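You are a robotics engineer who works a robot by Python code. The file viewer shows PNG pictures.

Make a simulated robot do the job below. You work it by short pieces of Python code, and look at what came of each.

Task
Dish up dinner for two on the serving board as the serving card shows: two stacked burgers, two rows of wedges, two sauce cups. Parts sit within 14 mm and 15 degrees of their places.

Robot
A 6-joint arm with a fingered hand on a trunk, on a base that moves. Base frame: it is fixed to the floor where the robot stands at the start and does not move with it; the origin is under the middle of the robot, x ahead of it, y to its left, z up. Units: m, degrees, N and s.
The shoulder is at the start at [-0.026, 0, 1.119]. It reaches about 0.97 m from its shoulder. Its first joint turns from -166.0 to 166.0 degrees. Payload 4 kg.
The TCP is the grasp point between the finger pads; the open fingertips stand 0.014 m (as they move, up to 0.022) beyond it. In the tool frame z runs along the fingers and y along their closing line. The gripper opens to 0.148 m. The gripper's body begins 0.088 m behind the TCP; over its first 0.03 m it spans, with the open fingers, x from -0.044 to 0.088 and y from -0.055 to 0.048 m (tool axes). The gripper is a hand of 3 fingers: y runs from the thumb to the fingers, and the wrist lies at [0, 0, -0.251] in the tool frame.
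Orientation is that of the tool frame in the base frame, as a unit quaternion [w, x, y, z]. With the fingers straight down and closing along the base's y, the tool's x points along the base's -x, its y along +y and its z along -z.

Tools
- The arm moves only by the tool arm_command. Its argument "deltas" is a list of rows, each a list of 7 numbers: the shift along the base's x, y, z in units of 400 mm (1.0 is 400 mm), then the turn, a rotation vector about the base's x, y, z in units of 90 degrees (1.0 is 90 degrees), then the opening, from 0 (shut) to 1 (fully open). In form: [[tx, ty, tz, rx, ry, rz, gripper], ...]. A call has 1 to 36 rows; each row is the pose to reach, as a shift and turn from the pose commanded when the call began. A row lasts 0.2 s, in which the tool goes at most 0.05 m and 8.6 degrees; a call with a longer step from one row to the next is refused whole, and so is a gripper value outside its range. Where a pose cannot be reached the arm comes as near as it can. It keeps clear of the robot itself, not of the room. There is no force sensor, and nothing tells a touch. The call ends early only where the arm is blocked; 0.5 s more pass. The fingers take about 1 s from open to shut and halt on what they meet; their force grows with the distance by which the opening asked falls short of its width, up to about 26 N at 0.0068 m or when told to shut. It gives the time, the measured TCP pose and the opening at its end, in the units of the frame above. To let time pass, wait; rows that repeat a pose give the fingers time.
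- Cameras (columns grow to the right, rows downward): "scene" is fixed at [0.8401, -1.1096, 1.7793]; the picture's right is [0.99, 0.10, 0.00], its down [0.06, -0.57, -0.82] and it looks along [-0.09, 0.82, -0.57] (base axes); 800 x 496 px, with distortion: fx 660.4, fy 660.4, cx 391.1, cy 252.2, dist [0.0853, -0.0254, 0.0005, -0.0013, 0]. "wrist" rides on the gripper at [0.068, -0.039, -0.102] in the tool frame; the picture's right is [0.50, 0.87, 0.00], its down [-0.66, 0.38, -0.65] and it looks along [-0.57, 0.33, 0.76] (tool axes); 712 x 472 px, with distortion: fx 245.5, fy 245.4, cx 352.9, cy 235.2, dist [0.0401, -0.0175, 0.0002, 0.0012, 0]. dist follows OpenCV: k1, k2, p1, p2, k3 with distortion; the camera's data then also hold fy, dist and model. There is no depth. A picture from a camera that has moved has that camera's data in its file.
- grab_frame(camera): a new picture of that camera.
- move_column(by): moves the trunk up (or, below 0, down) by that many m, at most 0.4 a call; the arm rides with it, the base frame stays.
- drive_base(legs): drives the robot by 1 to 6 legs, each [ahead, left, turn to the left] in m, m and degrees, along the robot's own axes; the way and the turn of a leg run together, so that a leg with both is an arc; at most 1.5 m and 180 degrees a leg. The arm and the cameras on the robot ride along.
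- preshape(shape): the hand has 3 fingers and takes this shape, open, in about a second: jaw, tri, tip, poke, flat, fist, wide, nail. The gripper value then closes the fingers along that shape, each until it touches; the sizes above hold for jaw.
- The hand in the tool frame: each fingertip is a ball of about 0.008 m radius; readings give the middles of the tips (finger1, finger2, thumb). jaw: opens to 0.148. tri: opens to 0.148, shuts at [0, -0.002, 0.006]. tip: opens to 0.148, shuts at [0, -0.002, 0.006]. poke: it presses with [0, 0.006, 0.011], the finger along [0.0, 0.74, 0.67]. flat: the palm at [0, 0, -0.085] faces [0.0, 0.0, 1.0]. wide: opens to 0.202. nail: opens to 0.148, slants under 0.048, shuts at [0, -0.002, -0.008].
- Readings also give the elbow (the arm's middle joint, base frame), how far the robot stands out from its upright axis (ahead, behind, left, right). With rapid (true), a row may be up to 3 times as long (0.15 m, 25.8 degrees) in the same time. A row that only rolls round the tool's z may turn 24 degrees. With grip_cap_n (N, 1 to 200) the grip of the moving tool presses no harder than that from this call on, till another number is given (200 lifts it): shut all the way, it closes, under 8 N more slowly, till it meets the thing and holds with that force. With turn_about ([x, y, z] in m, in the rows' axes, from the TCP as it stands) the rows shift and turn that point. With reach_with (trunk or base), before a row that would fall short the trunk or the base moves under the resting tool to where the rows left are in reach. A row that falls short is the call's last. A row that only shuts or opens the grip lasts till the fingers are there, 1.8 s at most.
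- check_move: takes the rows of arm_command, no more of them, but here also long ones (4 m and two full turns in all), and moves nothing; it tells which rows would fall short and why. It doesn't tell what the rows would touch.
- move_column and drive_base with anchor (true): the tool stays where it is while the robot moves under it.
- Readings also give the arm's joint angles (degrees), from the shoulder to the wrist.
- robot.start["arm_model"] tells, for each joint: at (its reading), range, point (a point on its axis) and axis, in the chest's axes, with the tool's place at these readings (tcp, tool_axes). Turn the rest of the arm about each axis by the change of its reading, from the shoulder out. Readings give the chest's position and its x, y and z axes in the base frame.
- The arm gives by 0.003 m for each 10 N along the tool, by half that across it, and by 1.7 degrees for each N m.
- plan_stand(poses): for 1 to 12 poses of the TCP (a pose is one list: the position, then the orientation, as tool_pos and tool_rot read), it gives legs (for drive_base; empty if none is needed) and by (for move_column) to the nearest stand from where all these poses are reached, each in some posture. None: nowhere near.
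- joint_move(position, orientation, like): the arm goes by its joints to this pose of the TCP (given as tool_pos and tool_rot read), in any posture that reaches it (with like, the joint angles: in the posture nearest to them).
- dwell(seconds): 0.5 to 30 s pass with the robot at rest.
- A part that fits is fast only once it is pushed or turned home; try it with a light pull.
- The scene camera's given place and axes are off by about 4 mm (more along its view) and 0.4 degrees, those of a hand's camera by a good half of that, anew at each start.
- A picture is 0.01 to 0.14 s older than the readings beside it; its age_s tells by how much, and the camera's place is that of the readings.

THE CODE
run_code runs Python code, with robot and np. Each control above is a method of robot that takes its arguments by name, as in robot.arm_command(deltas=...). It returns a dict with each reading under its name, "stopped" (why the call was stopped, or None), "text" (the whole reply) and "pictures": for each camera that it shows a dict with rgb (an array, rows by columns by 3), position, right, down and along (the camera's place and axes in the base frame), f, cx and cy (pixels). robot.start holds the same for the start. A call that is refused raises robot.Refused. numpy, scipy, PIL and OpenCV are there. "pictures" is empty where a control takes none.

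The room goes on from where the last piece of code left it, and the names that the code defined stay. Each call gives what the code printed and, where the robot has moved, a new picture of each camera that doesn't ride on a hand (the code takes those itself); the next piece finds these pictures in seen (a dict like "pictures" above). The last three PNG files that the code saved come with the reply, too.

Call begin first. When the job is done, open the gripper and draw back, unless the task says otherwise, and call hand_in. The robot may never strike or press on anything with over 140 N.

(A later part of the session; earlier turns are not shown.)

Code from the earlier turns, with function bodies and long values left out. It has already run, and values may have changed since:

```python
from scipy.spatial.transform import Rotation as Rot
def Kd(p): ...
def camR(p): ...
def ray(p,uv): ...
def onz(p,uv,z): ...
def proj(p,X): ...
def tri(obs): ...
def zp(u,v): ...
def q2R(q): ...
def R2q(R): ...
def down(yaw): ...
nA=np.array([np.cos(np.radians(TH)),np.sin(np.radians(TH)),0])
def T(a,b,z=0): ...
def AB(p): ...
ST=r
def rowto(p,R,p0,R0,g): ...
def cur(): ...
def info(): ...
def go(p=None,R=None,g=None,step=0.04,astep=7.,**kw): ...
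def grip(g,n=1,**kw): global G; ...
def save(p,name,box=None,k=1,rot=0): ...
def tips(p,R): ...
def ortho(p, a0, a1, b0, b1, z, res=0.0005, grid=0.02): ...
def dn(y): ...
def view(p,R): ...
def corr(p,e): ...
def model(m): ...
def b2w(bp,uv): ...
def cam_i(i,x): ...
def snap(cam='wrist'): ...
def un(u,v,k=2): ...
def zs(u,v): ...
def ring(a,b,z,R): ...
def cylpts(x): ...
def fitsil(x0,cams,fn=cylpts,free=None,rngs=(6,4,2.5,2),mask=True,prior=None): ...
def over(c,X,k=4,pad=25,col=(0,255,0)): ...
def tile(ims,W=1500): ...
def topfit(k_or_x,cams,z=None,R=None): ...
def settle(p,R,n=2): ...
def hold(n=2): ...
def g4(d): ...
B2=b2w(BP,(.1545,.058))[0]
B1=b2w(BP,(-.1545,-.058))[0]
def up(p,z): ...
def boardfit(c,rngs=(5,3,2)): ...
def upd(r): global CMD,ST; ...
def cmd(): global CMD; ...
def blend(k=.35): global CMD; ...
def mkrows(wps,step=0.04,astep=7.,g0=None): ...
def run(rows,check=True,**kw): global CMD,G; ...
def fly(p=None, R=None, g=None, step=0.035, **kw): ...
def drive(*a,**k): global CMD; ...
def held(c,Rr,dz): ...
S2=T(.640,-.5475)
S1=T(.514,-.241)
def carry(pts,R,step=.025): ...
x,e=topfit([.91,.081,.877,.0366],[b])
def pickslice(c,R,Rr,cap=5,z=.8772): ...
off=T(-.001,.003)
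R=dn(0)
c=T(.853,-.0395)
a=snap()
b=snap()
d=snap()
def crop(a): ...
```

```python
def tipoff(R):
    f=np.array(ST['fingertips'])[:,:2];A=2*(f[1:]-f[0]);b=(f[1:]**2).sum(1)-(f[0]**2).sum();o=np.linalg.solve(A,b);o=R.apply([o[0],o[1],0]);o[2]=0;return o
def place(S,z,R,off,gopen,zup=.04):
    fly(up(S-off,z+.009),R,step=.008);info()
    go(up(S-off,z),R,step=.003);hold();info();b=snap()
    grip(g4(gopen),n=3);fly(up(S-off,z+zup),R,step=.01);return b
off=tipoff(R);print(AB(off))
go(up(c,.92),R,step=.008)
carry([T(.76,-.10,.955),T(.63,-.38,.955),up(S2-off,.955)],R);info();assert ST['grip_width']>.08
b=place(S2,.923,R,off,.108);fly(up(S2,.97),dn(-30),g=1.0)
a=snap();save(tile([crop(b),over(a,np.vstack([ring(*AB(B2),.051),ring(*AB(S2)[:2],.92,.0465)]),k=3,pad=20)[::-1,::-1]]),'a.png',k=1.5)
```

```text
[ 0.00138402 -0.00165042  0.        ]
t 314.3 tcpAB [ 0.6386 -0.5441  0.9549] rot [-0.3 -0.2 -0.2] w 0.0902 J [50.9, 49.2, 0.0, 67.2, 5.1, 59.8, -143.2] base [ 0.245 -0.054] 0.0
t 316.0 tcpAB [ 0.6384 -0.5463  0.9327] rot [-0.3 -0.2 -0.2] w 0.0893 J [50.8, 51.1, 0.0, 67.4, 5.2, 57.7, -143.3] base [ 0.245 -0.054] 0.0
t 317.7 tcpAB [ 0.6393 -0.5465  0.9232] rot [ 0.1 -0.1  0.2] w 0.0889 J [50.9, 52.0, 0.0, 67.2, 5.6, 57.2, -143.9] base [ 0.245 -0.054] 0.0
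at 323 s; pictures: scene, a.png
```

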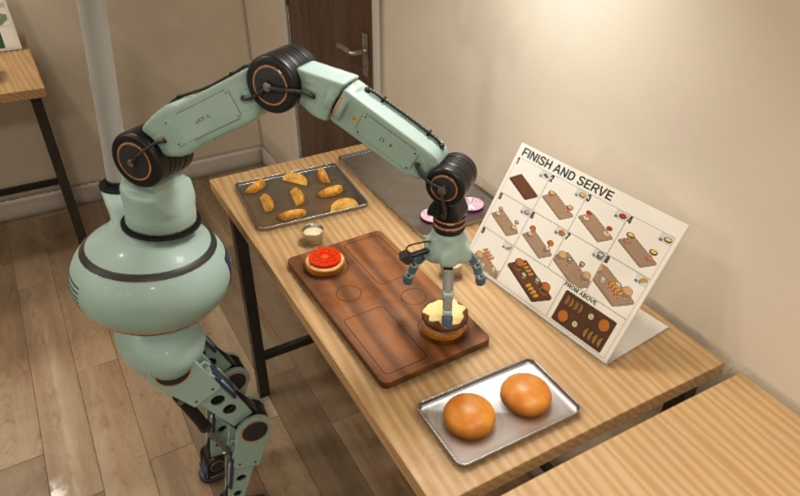

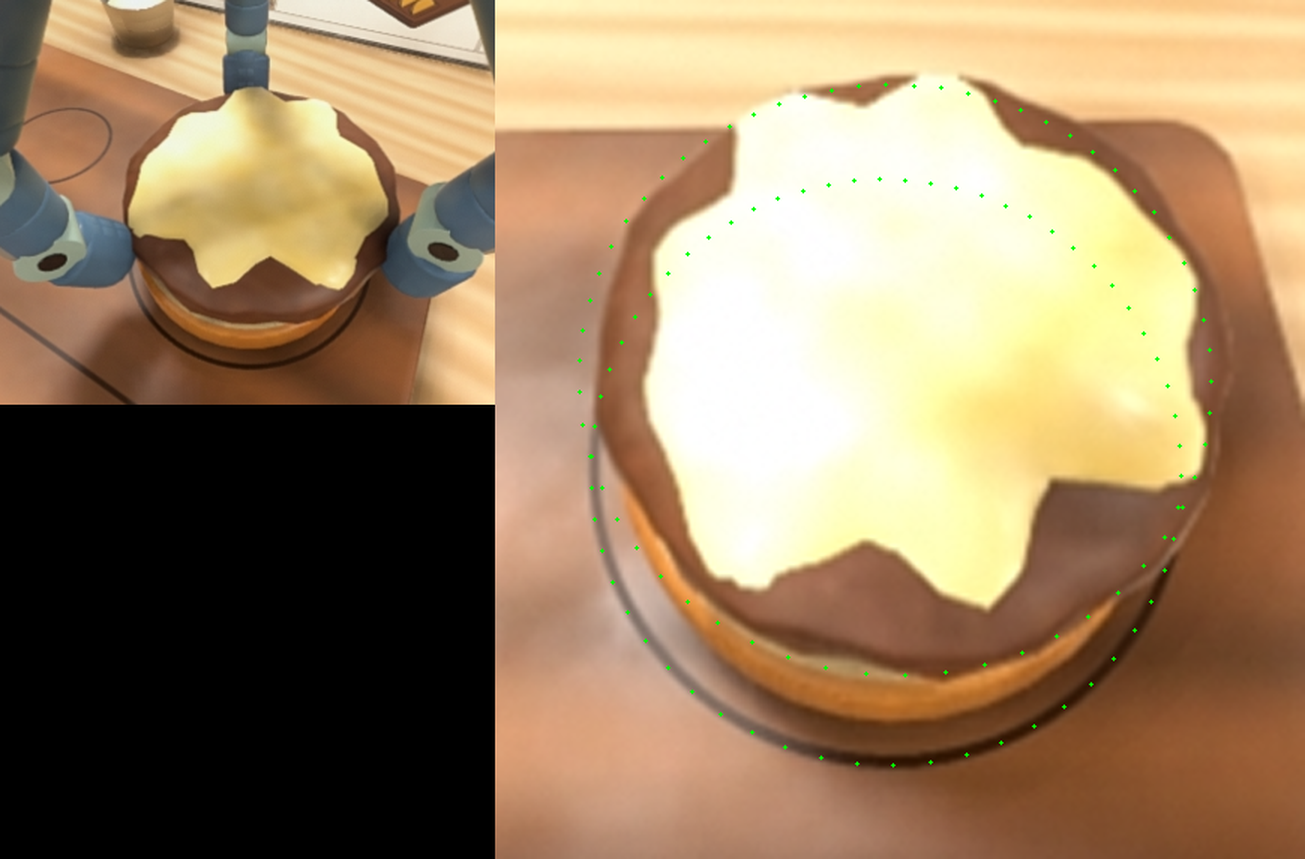

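```python
R=dn(-50);fly(T(.75,-.2,.99),R);fly(T(.90,-.038,.95),R);b=snap()
h=T(.943,-.038);fly(up(h,.915),R,step=.015);fly(up(h,.902),R,step=.01);info();a=snap();print(AB(tips(*cur())))
save(ortho(b,.86,1.06,-.22,.06,.878,res=.0003,grid=.01),'a.png');save(a,'b.png',k=1.5,rot=180)
```

```text
t 331.7 tcpAB [ 0.9432 -0.038   0.9017] rot [  0.1  -0.1 -49.9] w 0.1472 J [-1.1, 68.3, 0.0, 32.6, -0.1, 73.2, -39.0] base [ 0.245 -0.054] 0.0
[[ 0.92890083  0.0425352   0.8955708 ]
 [ 1.01977079 -0.06553683  0.89665042]
 [ 0.88028483 -0.09123508  0.89607785]]
at 332 s; pictures: scene, a.png, b.png
```

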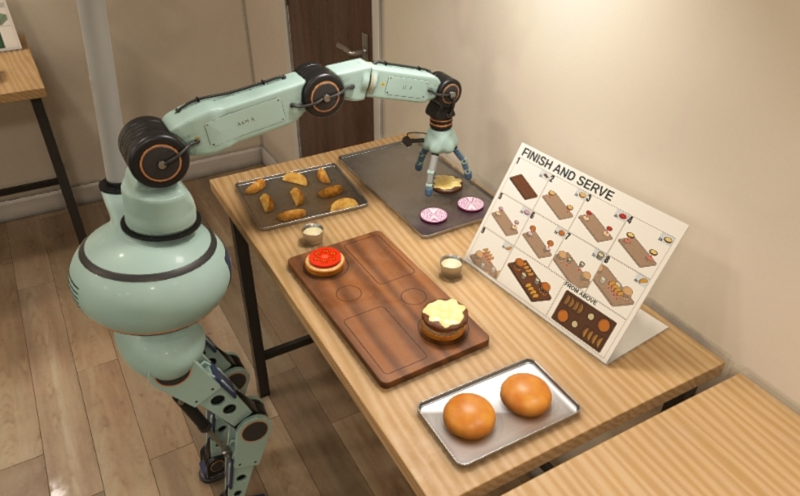

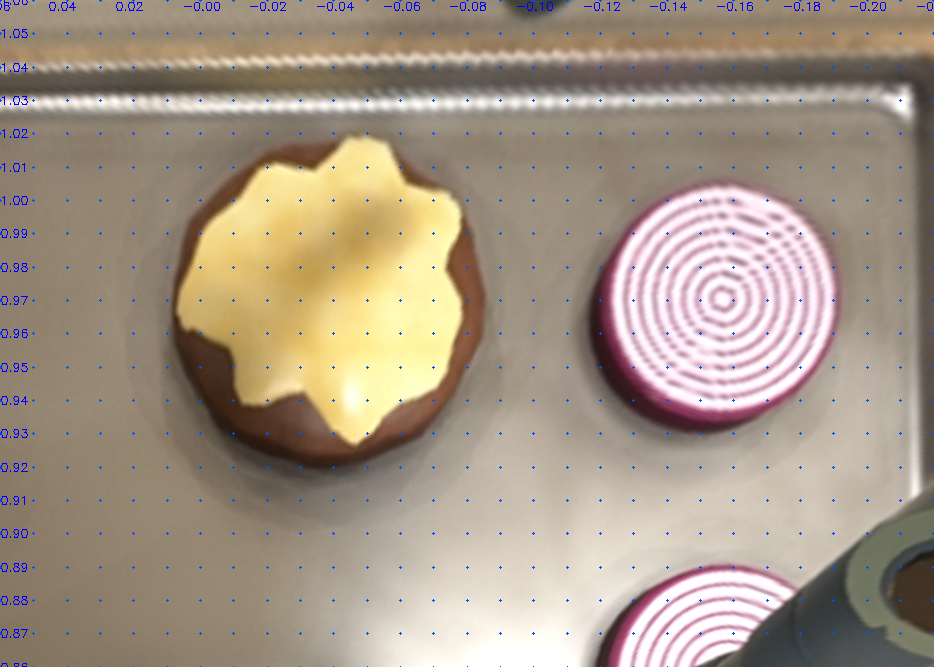

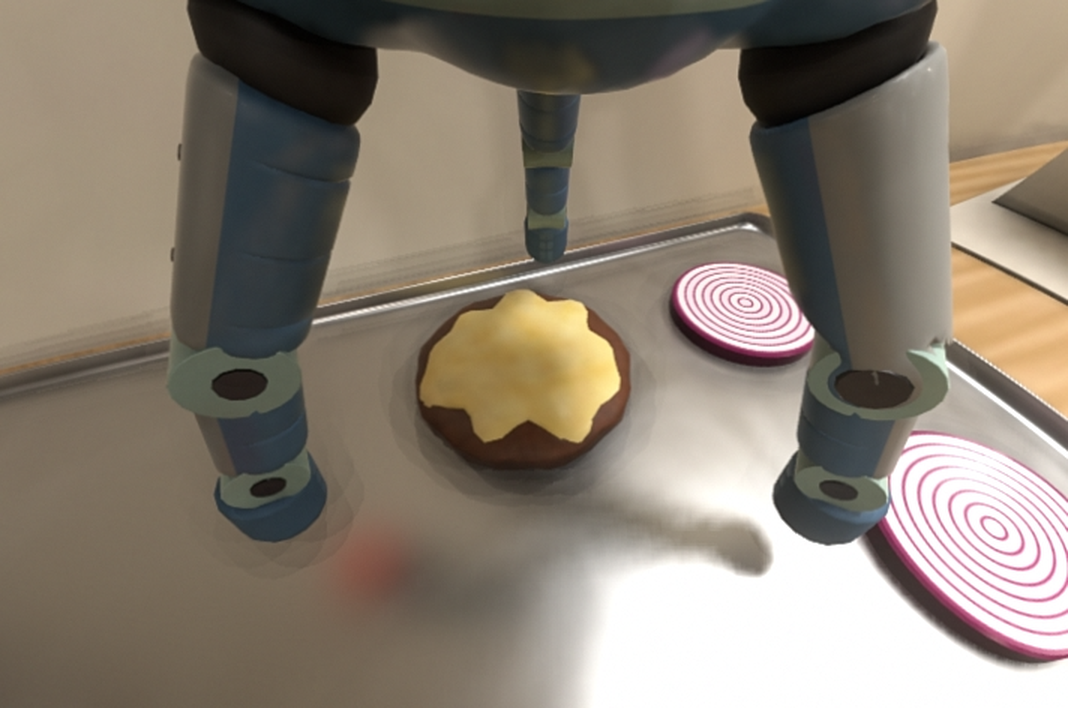

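```python
h=T(.944,-.041);go(up(h,.897),R,step=.005);go(up(h,.881),R,step=.004);hold();info();print(ST['fingertips']);a=snap()
run(mkrows([(T(.934,-.032,.881),R,g4(.11),.001)]));hold(1)
go(T(.895,-.016,.881),R,step=.005);hold(2);info();b=snap()
save(tile([crop(a),crop(b)]),'b.png',k=2)
save(ortho(b,.82,1.0,-.12,.08,.876,res=.0003,grid=.01),'a.png')
```

```text
t 334.4 tcpAB [ 0.9438 -0.0401  0.881 ] rot [  0.    0.  -50.4] w 0.1472 J [-0.9, 70.5, 0.0, 31.6, -0.1, 72.0, -38.7] base [ 0.245 -0.054] 0.0
[[0.0709, 0.0409, 0.006], [-0.0703, 0.0409, 0.0052], [-0.0002, -0.0824, 0.0056]]
t 341.6 tcpAB [ 0.8958 -0.0168  0.8802] rot [  0.    0.  -50.4] w 0.1098 J [-3.1, 57.8, 0.0, 58.4, -0.4, 57.9, -36.4] base [ 0.245 -0.054] 0.0
at 342 s; pictures: scene, b.png, a.png
```

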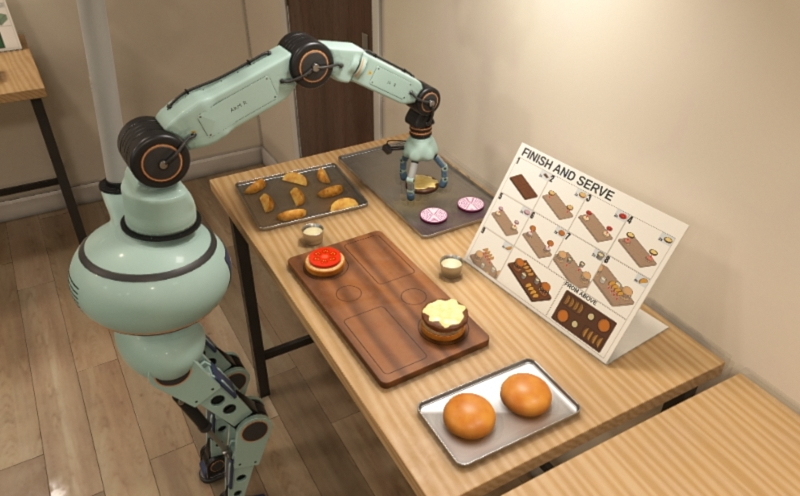

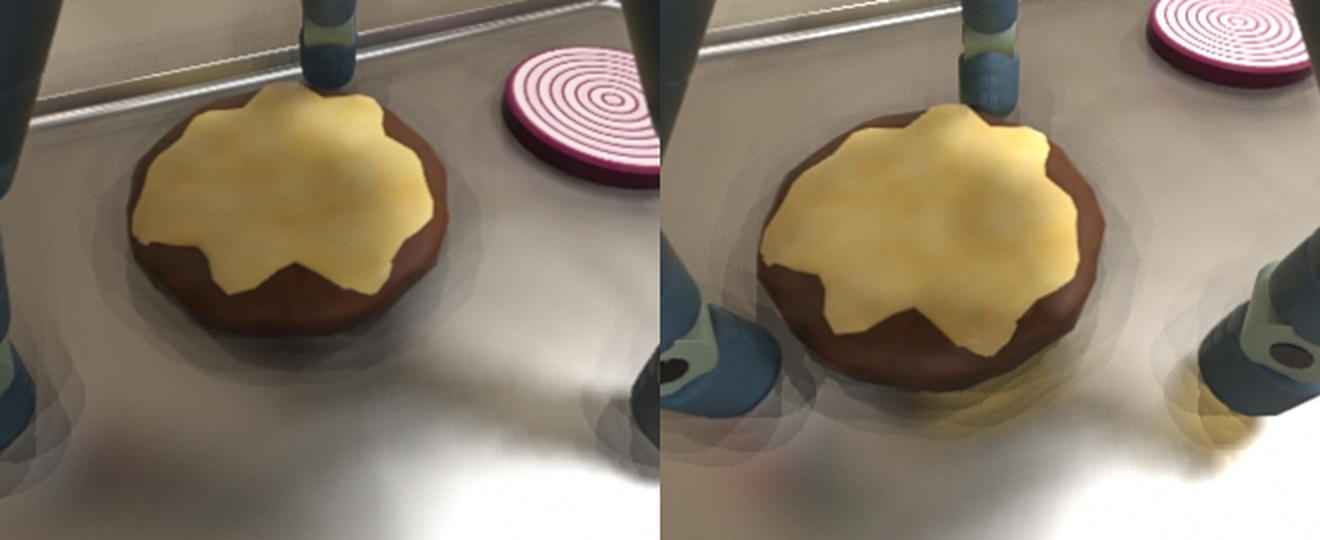

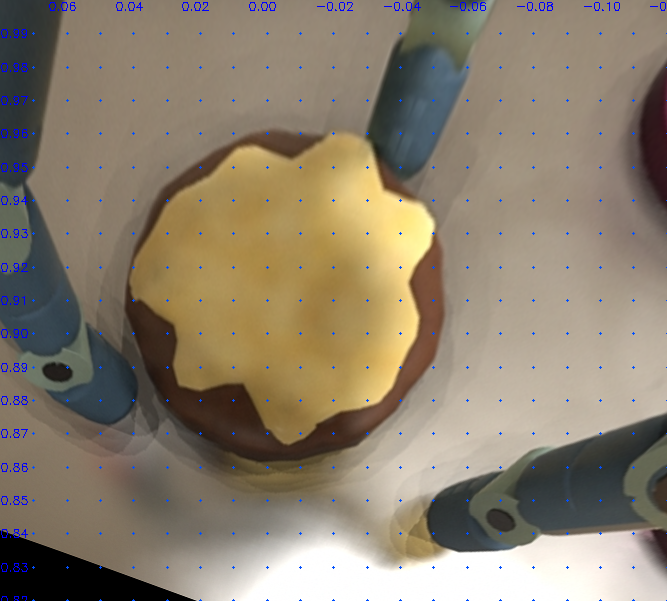

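```python
c=T(.9095,-.006);go(up(c,.880),R,step=.005);hold(2)
grip(0,n=1,grip_cap_n=7);hold(3);info();b=snap()
go(up(c,.892),R,step=.004);hold();upd(robot.dwell(seconds=1));info();d=snap();assert ST['grip_width']>.08
go(up(c,.92),R,step=.008)
R=dn(-30)
carry([T(.76,-.03,.955),T(.65,-.2,.955),up(S1,.955)],R);info();assert ST['grip_width']>.08
fly(up(S1,.937),R,step=.01);off=tipoff(R);print(AB(off));e=snap()
p=AB(cur()[0]+off);save(tile([crop(b),crop(d),over(e,ring(p[0],p[1],cur()[0][2]-.004,.0465),k=2,pad=20)[::-1,::-1]]),'a.png',k=1.5)
```

```text
t 345.7 tcpAB [ 0.9092 -0.0066  0.8799] rot [  0.2  -0.  -50.4] w 0.0897 J [-3.9, 60.8, 0.0, 52.1, -0.5, 61.1, -35.6] base [ 0.245 -0.054] 0.0
t 348.3 tcpAB [ 0.91   -0.0067  0.8912] rot [  0.    0.  -50.4] w 0.0897 J [-3.9, 59.8, 0.0, 52.1, -0.5, 62.1, -35.6] base [ 0.245 -0.054] 0.0
t 354.9 tcpAB [ 0.5143 -0.2415  0.9553] rot [ -0.   -0.2 -30.3] w 0.0897 J [34.5, 12.8, 0.0, 135.2, 7.3, 27.4, -100.5] base [ 0.245 -0.054] 0.0
[-0.00057926 -0.00122807  0.        ]
at 356 s; pictures: scene, a.png
```

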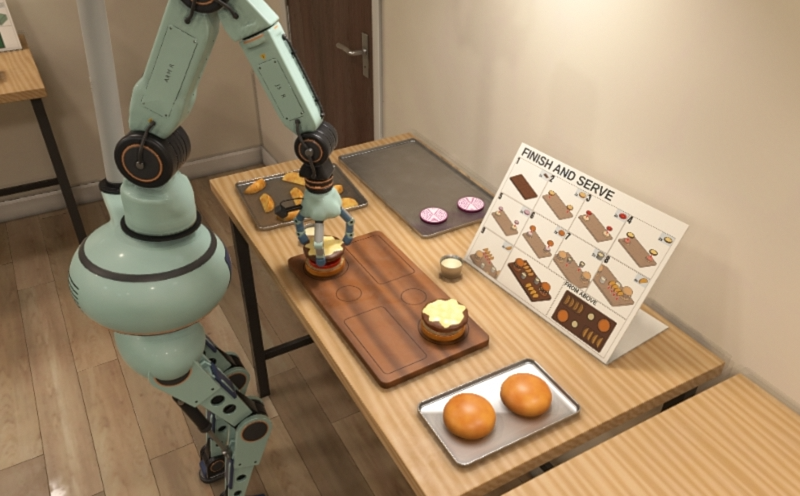

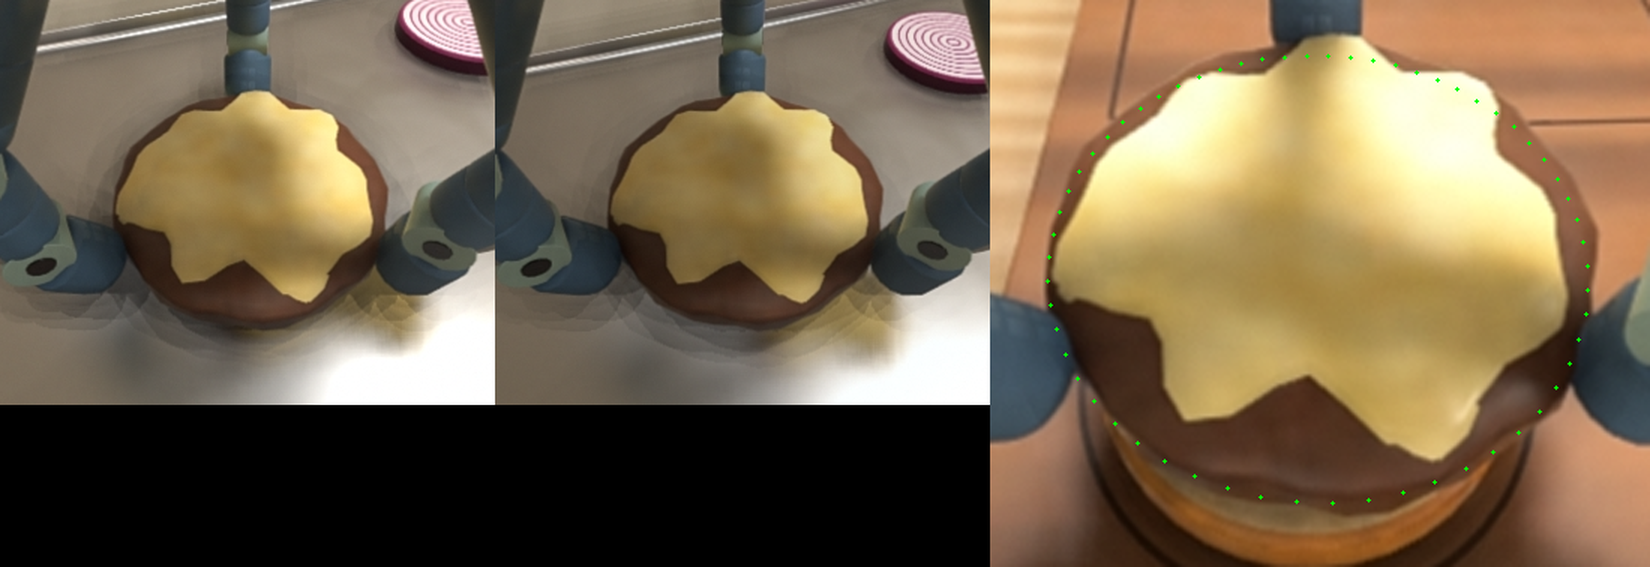

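```python
S1=T(.5145,-.2405)
b=place(S1,.9225,R,off,.108);fly(up(S1,.97),dn(-30),g=1.0)
a=snap();im1=over(a,np.vstack([ring(*AB(B1),.051),ring(*AB(S1)[:2],.92,.0465)]),k=2,pad=20)[::-1,::-1]
# side view of the far stack, from over the empty middle of the board
Rs=Rot.from_rotvec(np.radians(-25)*nA)*dn(-120)
fly(T(.63,-.36,.99),dn(-120));fly(T(.64,-.41,.95),Rs);print(AB(tips(*cur())));s=snap();print(AB(s['position']))
X=np.vstack([ring(*AB(S2)[:2],z,.0465) for z in (.90,.91,.92,.93)])
save(tile([im1,over(s,X,k=5,pad=20)[::-1,::-1]]),'a.png');save(s,'b.png',k=2,rot=180)
```

```text
t 357.2 tcpAB [ 0.5164 -0.2398  0.9321] rot [ -0.   -0.2 -30.3] w 0.0897 J [33.7, 16.3, 0.0, 135.8, 8.3, 23.2, -101.0] base [ 0.245 -0.054] 0.0
t 358.9 tcpAB [ 0.5147 -0.2379  0.9206] rot [  0.1  -0.1 -29.8] w 0.0897 J [33.7, 17.9, 0.0, 135.9, 8.9, 21.6, -102.1] base [ 0.245 -0.054] 0.0
[[ 0.71243397 -0.37434117  0.92772011]
 [ 0.64094846 -0.48646817  0.98004629]
 [ 0.56992482 -0.37416309  0.92783036]]
[ 0.6405264  -0.29559326  1.01031079]
at 369 s; pictures: scene, a.png, b.png
```

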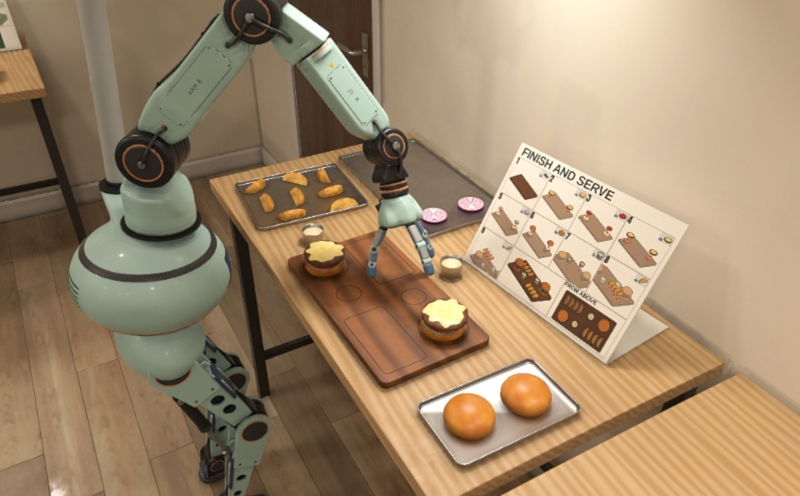

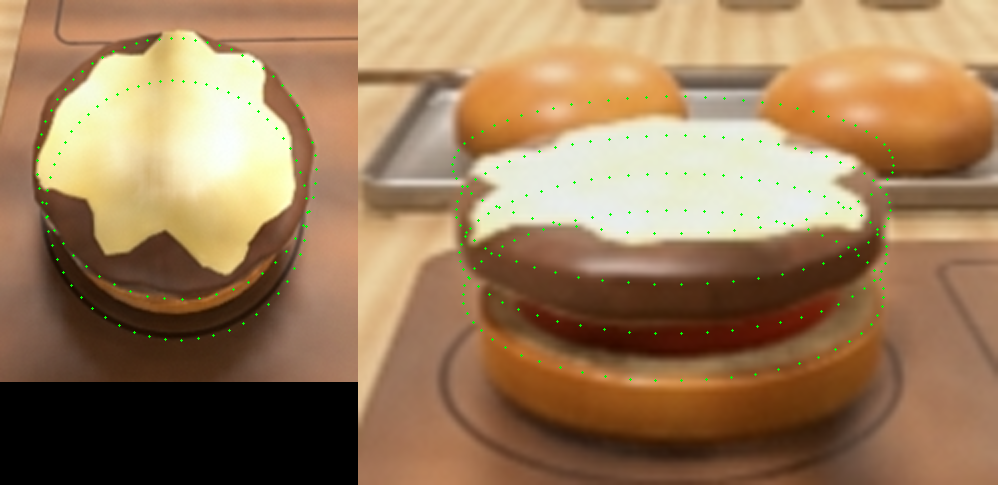

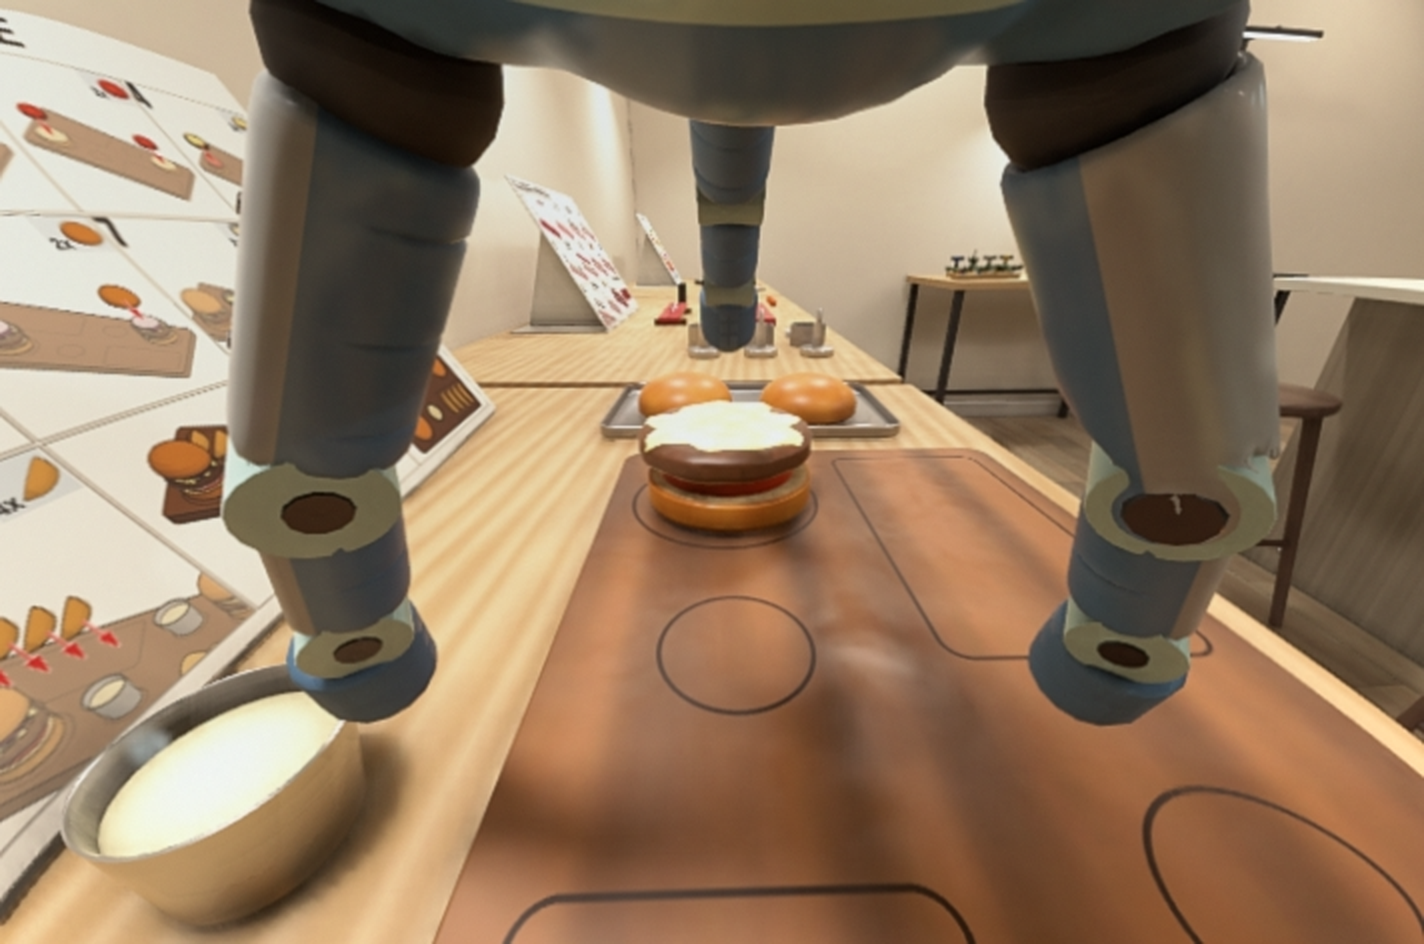

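```python
fly(T(.64,-.36,1.0),dn(-120));R=dn(-30);fly(T(.72,-.2,1.0),R);fly(T(.854,-.159,.95),R);b=snap();x,e=topfit([.854,-.159,.877,.0335],[b]);print(x,e)
c=T(x[0],x[1]);fly(up(c,.91),R,g=g4(.090),step=.02);fly(up(c,.897),R,step=.01);fly(up(c,.888),R,step=.01)
hh=pickslice(c,R,.0335)
```

```text
[ 0.85493778 -0.15988095  0.877       0.033196  ] 0.19758211233853917
t 382.4 tcpAB [ 0.8542 -0.1606  0.8786] rot [  0.3   0.4 -30. ] w 0.0897 J [10.0, 52.8, 0.0, 69.7, 1.8, 51.8, -71.2] base [ 0.245 -0.054] 0.0
t 384.3 tcpAB [ 0.8546 -0.1605  0.8787] rot [  0.2   0.3 -30. ] w 0.0645 J [10.0, 52.8, 0.0, 69.6, 1.7, 51.8, -71.1] base [ 0.245 -0.054] 0.0
t 387.6 tcpAB [ 0.8545 -0.16    0.8854] rot [  0.1   0.3 -30. ] w 0.0644 J [10.0, 52.3, 0.0, 69.6, 1.6, 52.5, -71.0] base [ 0.245 -0.054] 0.0
[ 0.0022  0.003  -0.0029] [ 0.0018  0.0026 -0.0046]
at 388 s; pictures: scene, b.png
```

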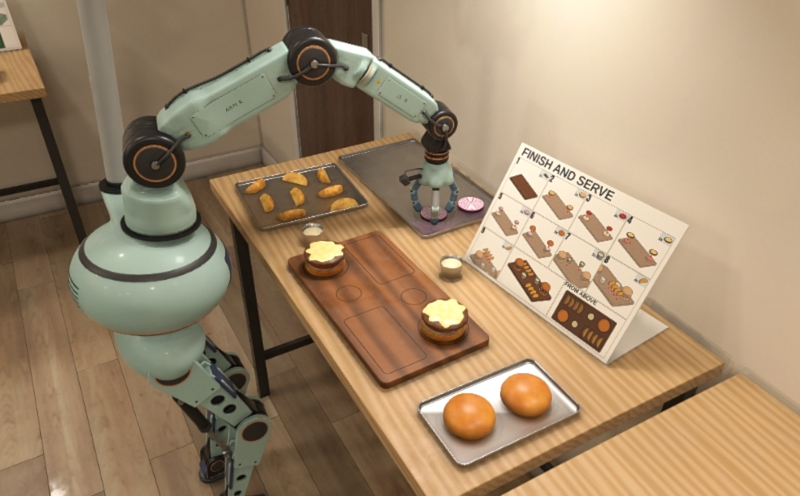

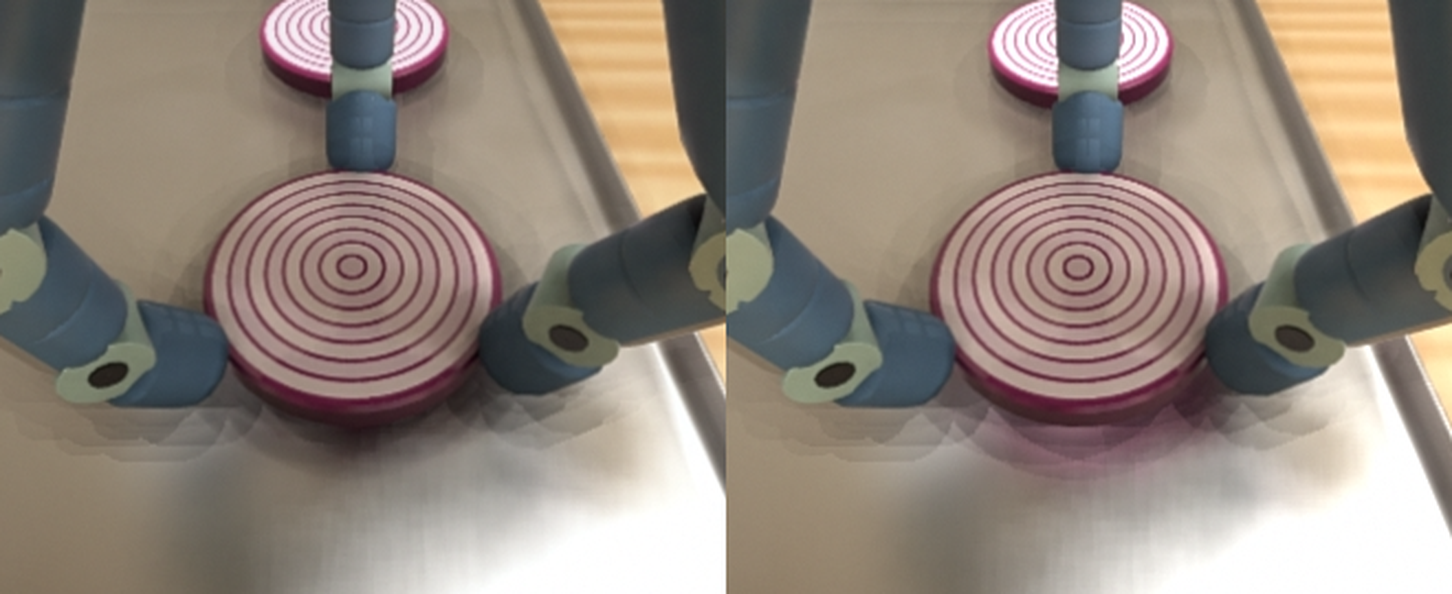

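```python
go(up(c,.91),R,step=.008)
S2=T(.6405,-.548)
carry([T(.78,-.18,.955),T(.65,-.32,.965),up(S2,.965)],R);info();assert ST['grip_width']>.06
fly(up(S2,.955),R,step=.008);e=snap();p=cur()[0];x,_=topfit([*AB(p)[:2],p[2]-.002,.0333],[e]);off=T(x[0],x[1])-up(p,0);print(AB(off),AB(tipoff(R)),x)
b=place(S2,.9395,R,off,.088);fly(up(S2,.985),dn(-30),g=1.0)
a=snap();s=snap('scene');print(topfit([.64,-.548,.936,.0333],[a]))
save(tile([crop(b),over(a,np.vstack([ring(*AB(B2),.051),ring(*AB(S2)[:2],.936,.035)]),k=3,pad=20)[::-1,::-1]]),'a.png',k=1.5)
```

```text
t 394.2 tcpAB [ 0.6395 -0.5488  0.9637] rot [  0.1   0.3 -30. ] w 0.0641 J [51.1, 49.4, 0.0, 65.1, 5.3, 62.2, -113.5] base [ 0.245 -0.054] 0.0
[-0.00102786  0.00304444  0.        ] [0.00103962 0.00280052 0.        ] [ 0.6414557  -0.54494247  0.9531      0.03292735]
t 396.6 tcpAB [ 0.6415 -0.5509  0.9476] rot [  0.1   0.3 -30. ] w 0.0641 J [51.1, 51.1, 0.0, 64.5, 5.3, 61.2, -113.6] base [ 0.245 -0.054] 0.0
t 398.0 tcpAB [ 0.6419 -0.5518  0.9401] rot [ -0.1  -0.1 -30. ] w 0.0641 J [51.0, 51.5, 0.0, 65.1, 5.2, 59.7, -113.5] base [ 0.245 -0.054] 0.0
(array([ 0.64195727, -0.54828145,  0.936     ,  0.03336393]), np.float64(0.22484294881375197))
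at 403 s; pictures: scene, a.png
```

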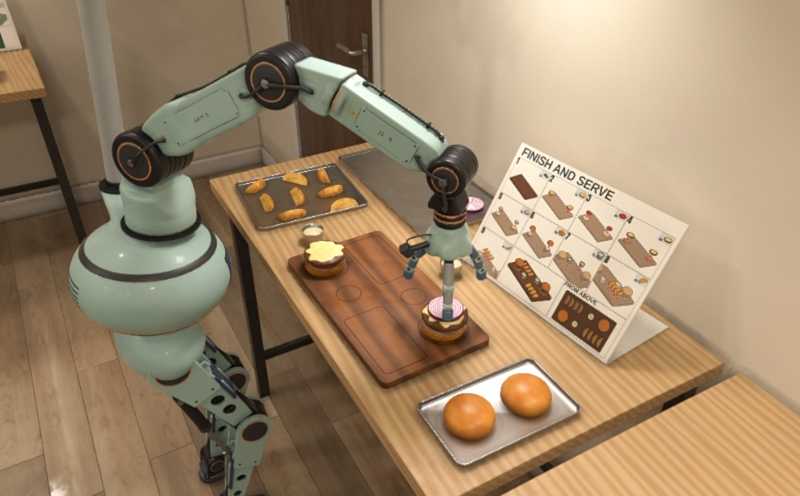

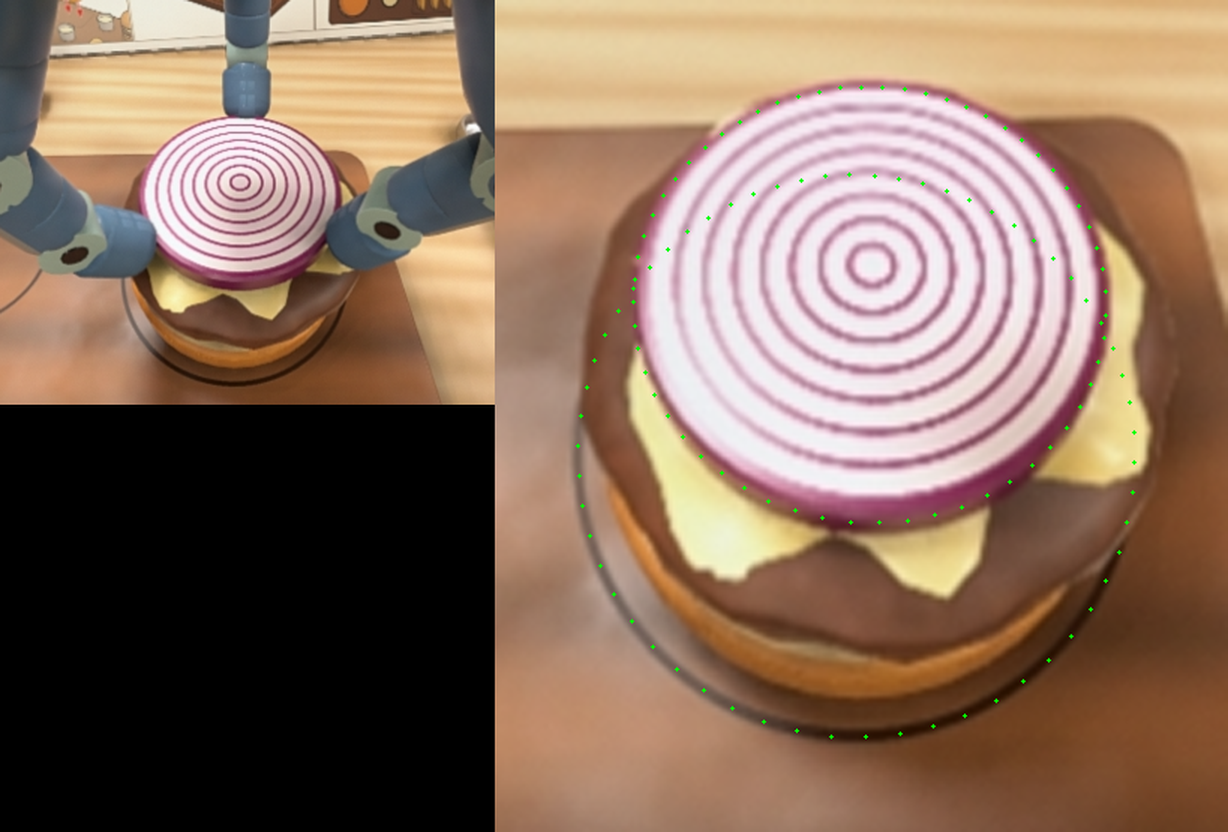

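```python
R=dn(-50);fly(T(.70,-.2,1.01),R);drive(.25,-.085);fly(T(.90,-.15,.95),R);b=snap();x,e=topfit([.9695,-.1575,.877,.0333],[b]);print(x,e)
h=T(x[0]-.029,x[1]+.0135);fly(up(h,.915),R,step=.015);fly(up(h,.897),R,step=.01);info();a=snap();print(AB(tips(*cur())))
go(up(h,.8798),R,step=.004);hold();info();print(ST['fingertips']);b=snap()
save(tile([a['rgb'][::-1,::-1],b['rgb'][::-1,::-1]]),'b.png')
```

```text
t 407.1 tcpAB [ 0.7035 -0.2295  1.0109] rot [  0.2  -0.  -49.7] w 0.1469 J [18.1, 22.3, 0.0, 104.0, 2.5, 48.1, -60.0] base [ 0.256 -0.081] 0.2
[ 0.97162341 -0.15799926  0.877       0.03362288] 0.18890058116301955
t 412.3 tcpAB [ 0.9451 -0.1458  0.8962] rot [  0.    0.  -50.2] w 0.1469 J [5.2, 68.0, 0.0, 34.1, 0.6, 72.0, -45.1] base [ 0.256 -0.081] 0.2
[[ 0.9302561  -0.06480952  0.8907    ]
 [ 1.02198766 -0.17438059  0.89      ]
 [ 0.8819579  -0.19880838  0.8903    ]]
t 414.1 tcpAB [ 0.9433 -0.1431  0.8797] rot [  0.    0.  -50.2] w 0.1469 J [5.1, 69.3, 0.0, 34.4, 0.6, 70.5, -45.0] base [ 0.256 -0.081] 0.2
[[0.0717, 0.0405, 0.0055], [-0.0712, 0.0408, 0.0062], [-0.0003, -0.0824, 0.0059]]
at 414 s; pictures: scene, b.png
```

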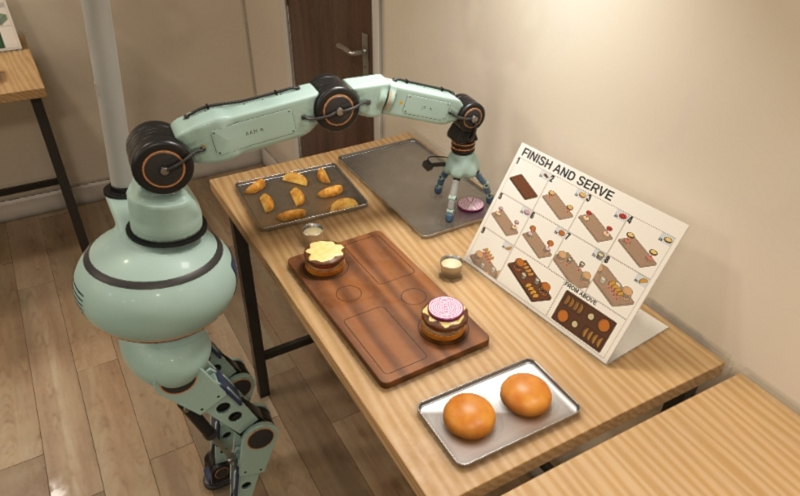

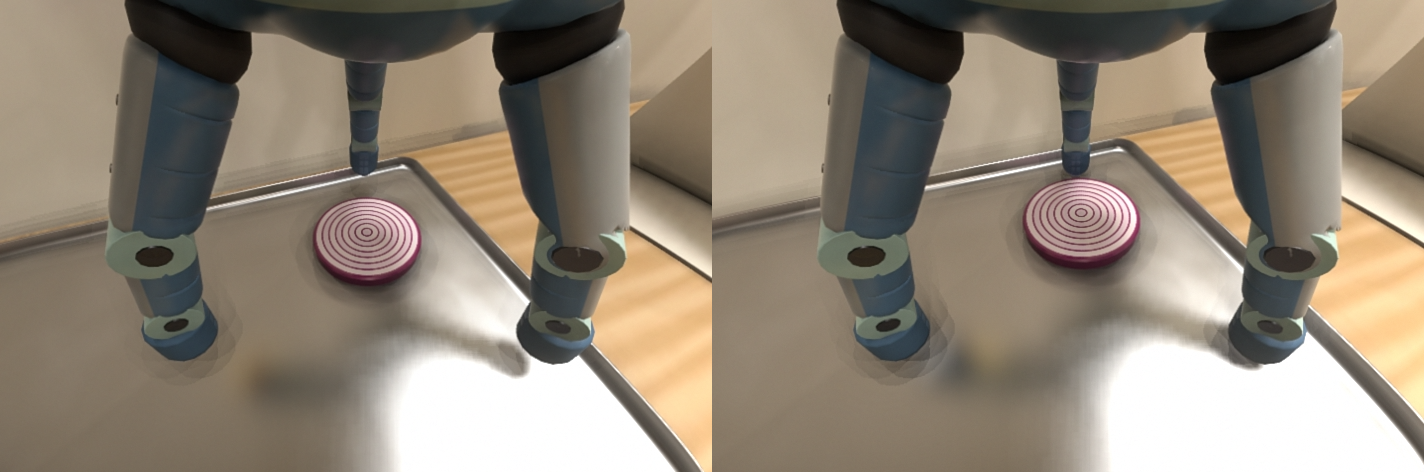

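```python
run(mkrows([(T(.935,-.142,.8796),R,g4(.09),.0007)]));hold(2)
go(T(.895,-.128,.8796),R,step=.005);hold(2);info();b=snap();p=AB(cur()[0])
x,e=fitsil([p[0]+.009,p[1]-.003,.877,.0333],[b],lambda x: ring(*x),free=[0,1],rngs=(10,6,3,2));print(x,e)
save(over(b,ring(*x),k=3,pad=50),'a.png',rot=180)
assert e<.5
c=T(x[0],x[1]);hh=pickslice(c,R,.0333)
```

```text
t 421.0 tcpAB [ 0.8965 -0.1262  0.8799] rot [  0.1   0.1 -50.2] w 0.0904 J [4.0, 57.2, 0.0, 59.8, 0.6, 57.1, -44.1] base [ 0.256 -0.081] 0.2
[ 0.90324783 -0.13842514  0.877       0.0333    ] 0.157992986119132
t 423.8 tcpAB [ 0.9043 -0.1384  0.8784] rot [  0.2   0.2 -50.2] w 0.0903 J [4.9, 58.8, 0.0, 56.7, 0.8, 58.6, -45.1] base [ 0.256 -0.081] 0.2
t 425.8 tcpAB [ 0.9047 -0.1382  0.8782] rot [  0.2   0.2 -50.2] w 0.0646 J [4.9, 58.9, 0.0, 56.6, 0.8, 58.5, -45.1] base [ 0.256 -0.081] 0.2
t 429.1 tcpAB [ 0.904  -0.1377  0.8845] rot [  0.1   0.1 -50.2] w 0.064 J [4.8, 58.5, 0.0, 56.4, 0.6, 59.3, -44.9] base [ 0.256 -0.081] 0.2
[ 0.0046  0.0004 -0.0049] [ 0.0048  0.0015 -0.0067]
at 429 s; pictures: scene, a.png, b.png
```

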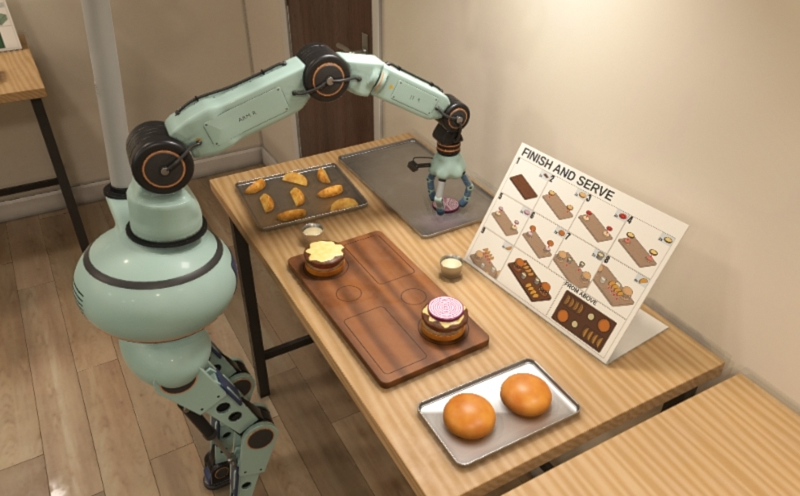

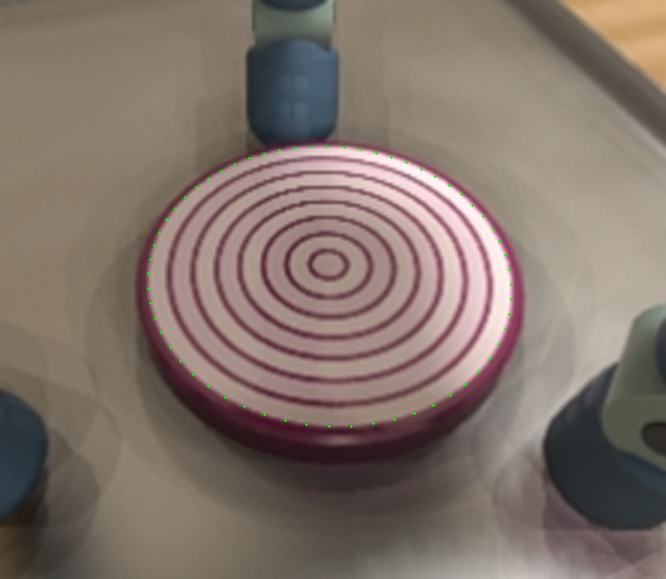

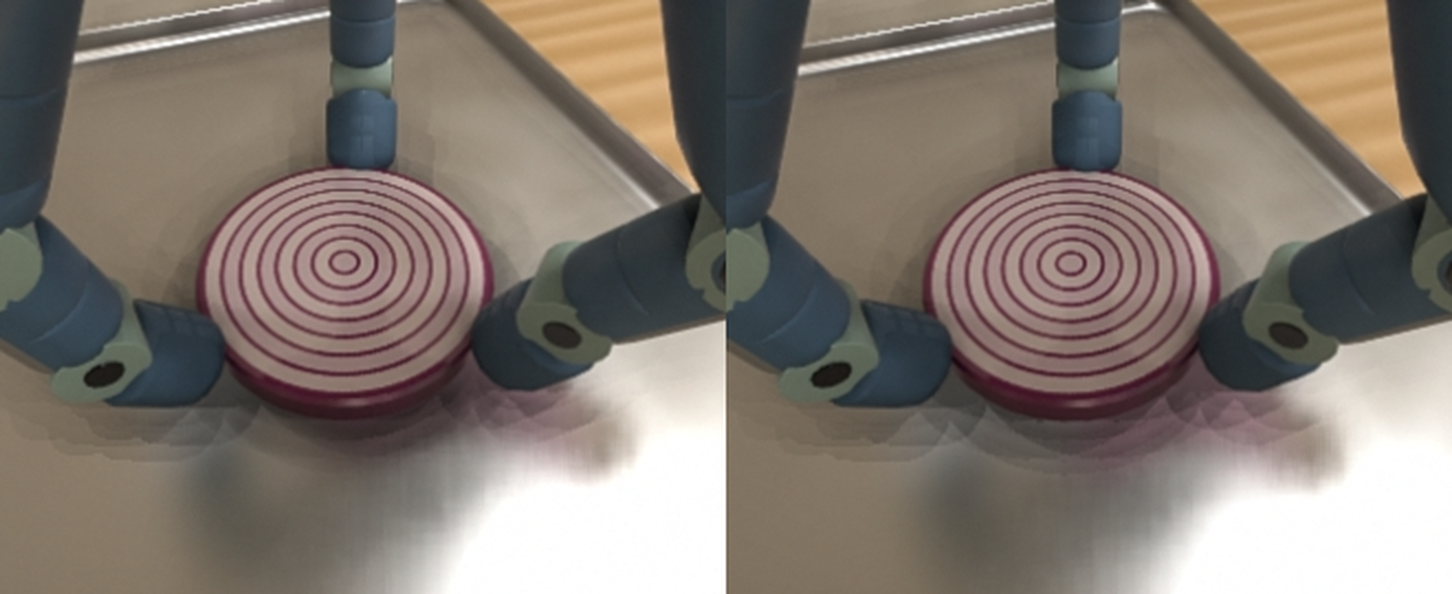

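```python
go(up(c,.91),R,step=.008);R=dn(-30)
S1=T(.5145,-.240)
carry([T(.76,-.16,.955),T(.64,-.24,.965),up(S1,.965)],R);info();assert ST['grip_width']>.06
fly(up(S1,.955),R,step=.008);e=snap();p=cur()[0];o=AB(tipoff(R));x,_=topfit([*(AB(p)+o)[:2],p[2]-.003,.0333],[e]);off=(T(x[0],x[1])-up(p,0)+tipoff(R))/2;print(AB(off),AB(tipoff(R)),x)
b=place(S1,.9395,R,off,.088);fly(up(S1,.985),dn(-30),g=1.0)
a=snap();print(topfit([.5145,-.24,.936,.0333],[a]))
save(tile([crop(b),over(a,np.vstack([ring(*AB(B1),.051),ring(*AB(S1)[:2],.936,.035)]),k=3,pad=20)[::-1,::-1]]),'a.png',k=1.5)
fly(T(.62,-.24,1.04));drive(.16,-.081);drive(.16,-.42)
fly(T(.60,-.77,1.02),dn(-30));U1=snap();fly(T(.61,-.70,1.02),dn(-120));U2=snap()
save(tile([U1['rgb'][::-1,::-1],U2['rgb'][::-1,::-1]]),'b.png')
```

```text
t 435.1 tcpAB [ 0.5141 -0.2403  0.9639] rot [ -0.1   0.1 -30.2] w 0.064 J [30.2, 9.0, 0.0, 138.5, 6.3, 27.7, -95.4] base [ 0.256 -0.081] 0.2
[0.00167585 0.00376375 0.        ] [0.00233053 0.00395372 0.        ] [ 0.51633158 -0.23624253  0.952       0.0335581 ]
t 437.5 tcpAB [ 0.5136 -0.2441  0.9494] rot [ -0.1   0.2 -29.7] w 0.064 J [30.8, 11.6, 0.0, 138.9, 7.1, 24.7, -97.5] base [ 0.256 -0.081] 0.2
t 439.1 tcpAB [ 0.5125 -0.2438  0.9398] rot [ -0.1   0.2 -29.7] w 0.064 J [30.8, 13.1, 0.0, 139.1, 7.6, 23.1, -97.9] base [ 0.256 -0.081] 0.2
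(array([ 0.5143805 , -0.24002276,  0.936     ,  0.03369154]), np.float64(0.4165554897915759))
t 447.0 tcpAB [ 0.522  -0.2401  1.0409] rot [  0.2  -0.3 -30.3] w 0.1471 J [23.2, 10.1, 0.0, 118.0, 3.1, 46.3, -85.1] base [ 0.157 -0.079] -0.2
t 450.8 tcpAB [ 0.5259 -0.5755  1.0394] rot [  0.2  -0.3 -30.3] w 0.1471 J [23.2, 10.1, 0.0, 118.0, 3.1, 46.3, -85.1] base [ 0.158 -0.415] -0.2
at 456 s; pictures: scene, a.png, b.png
```

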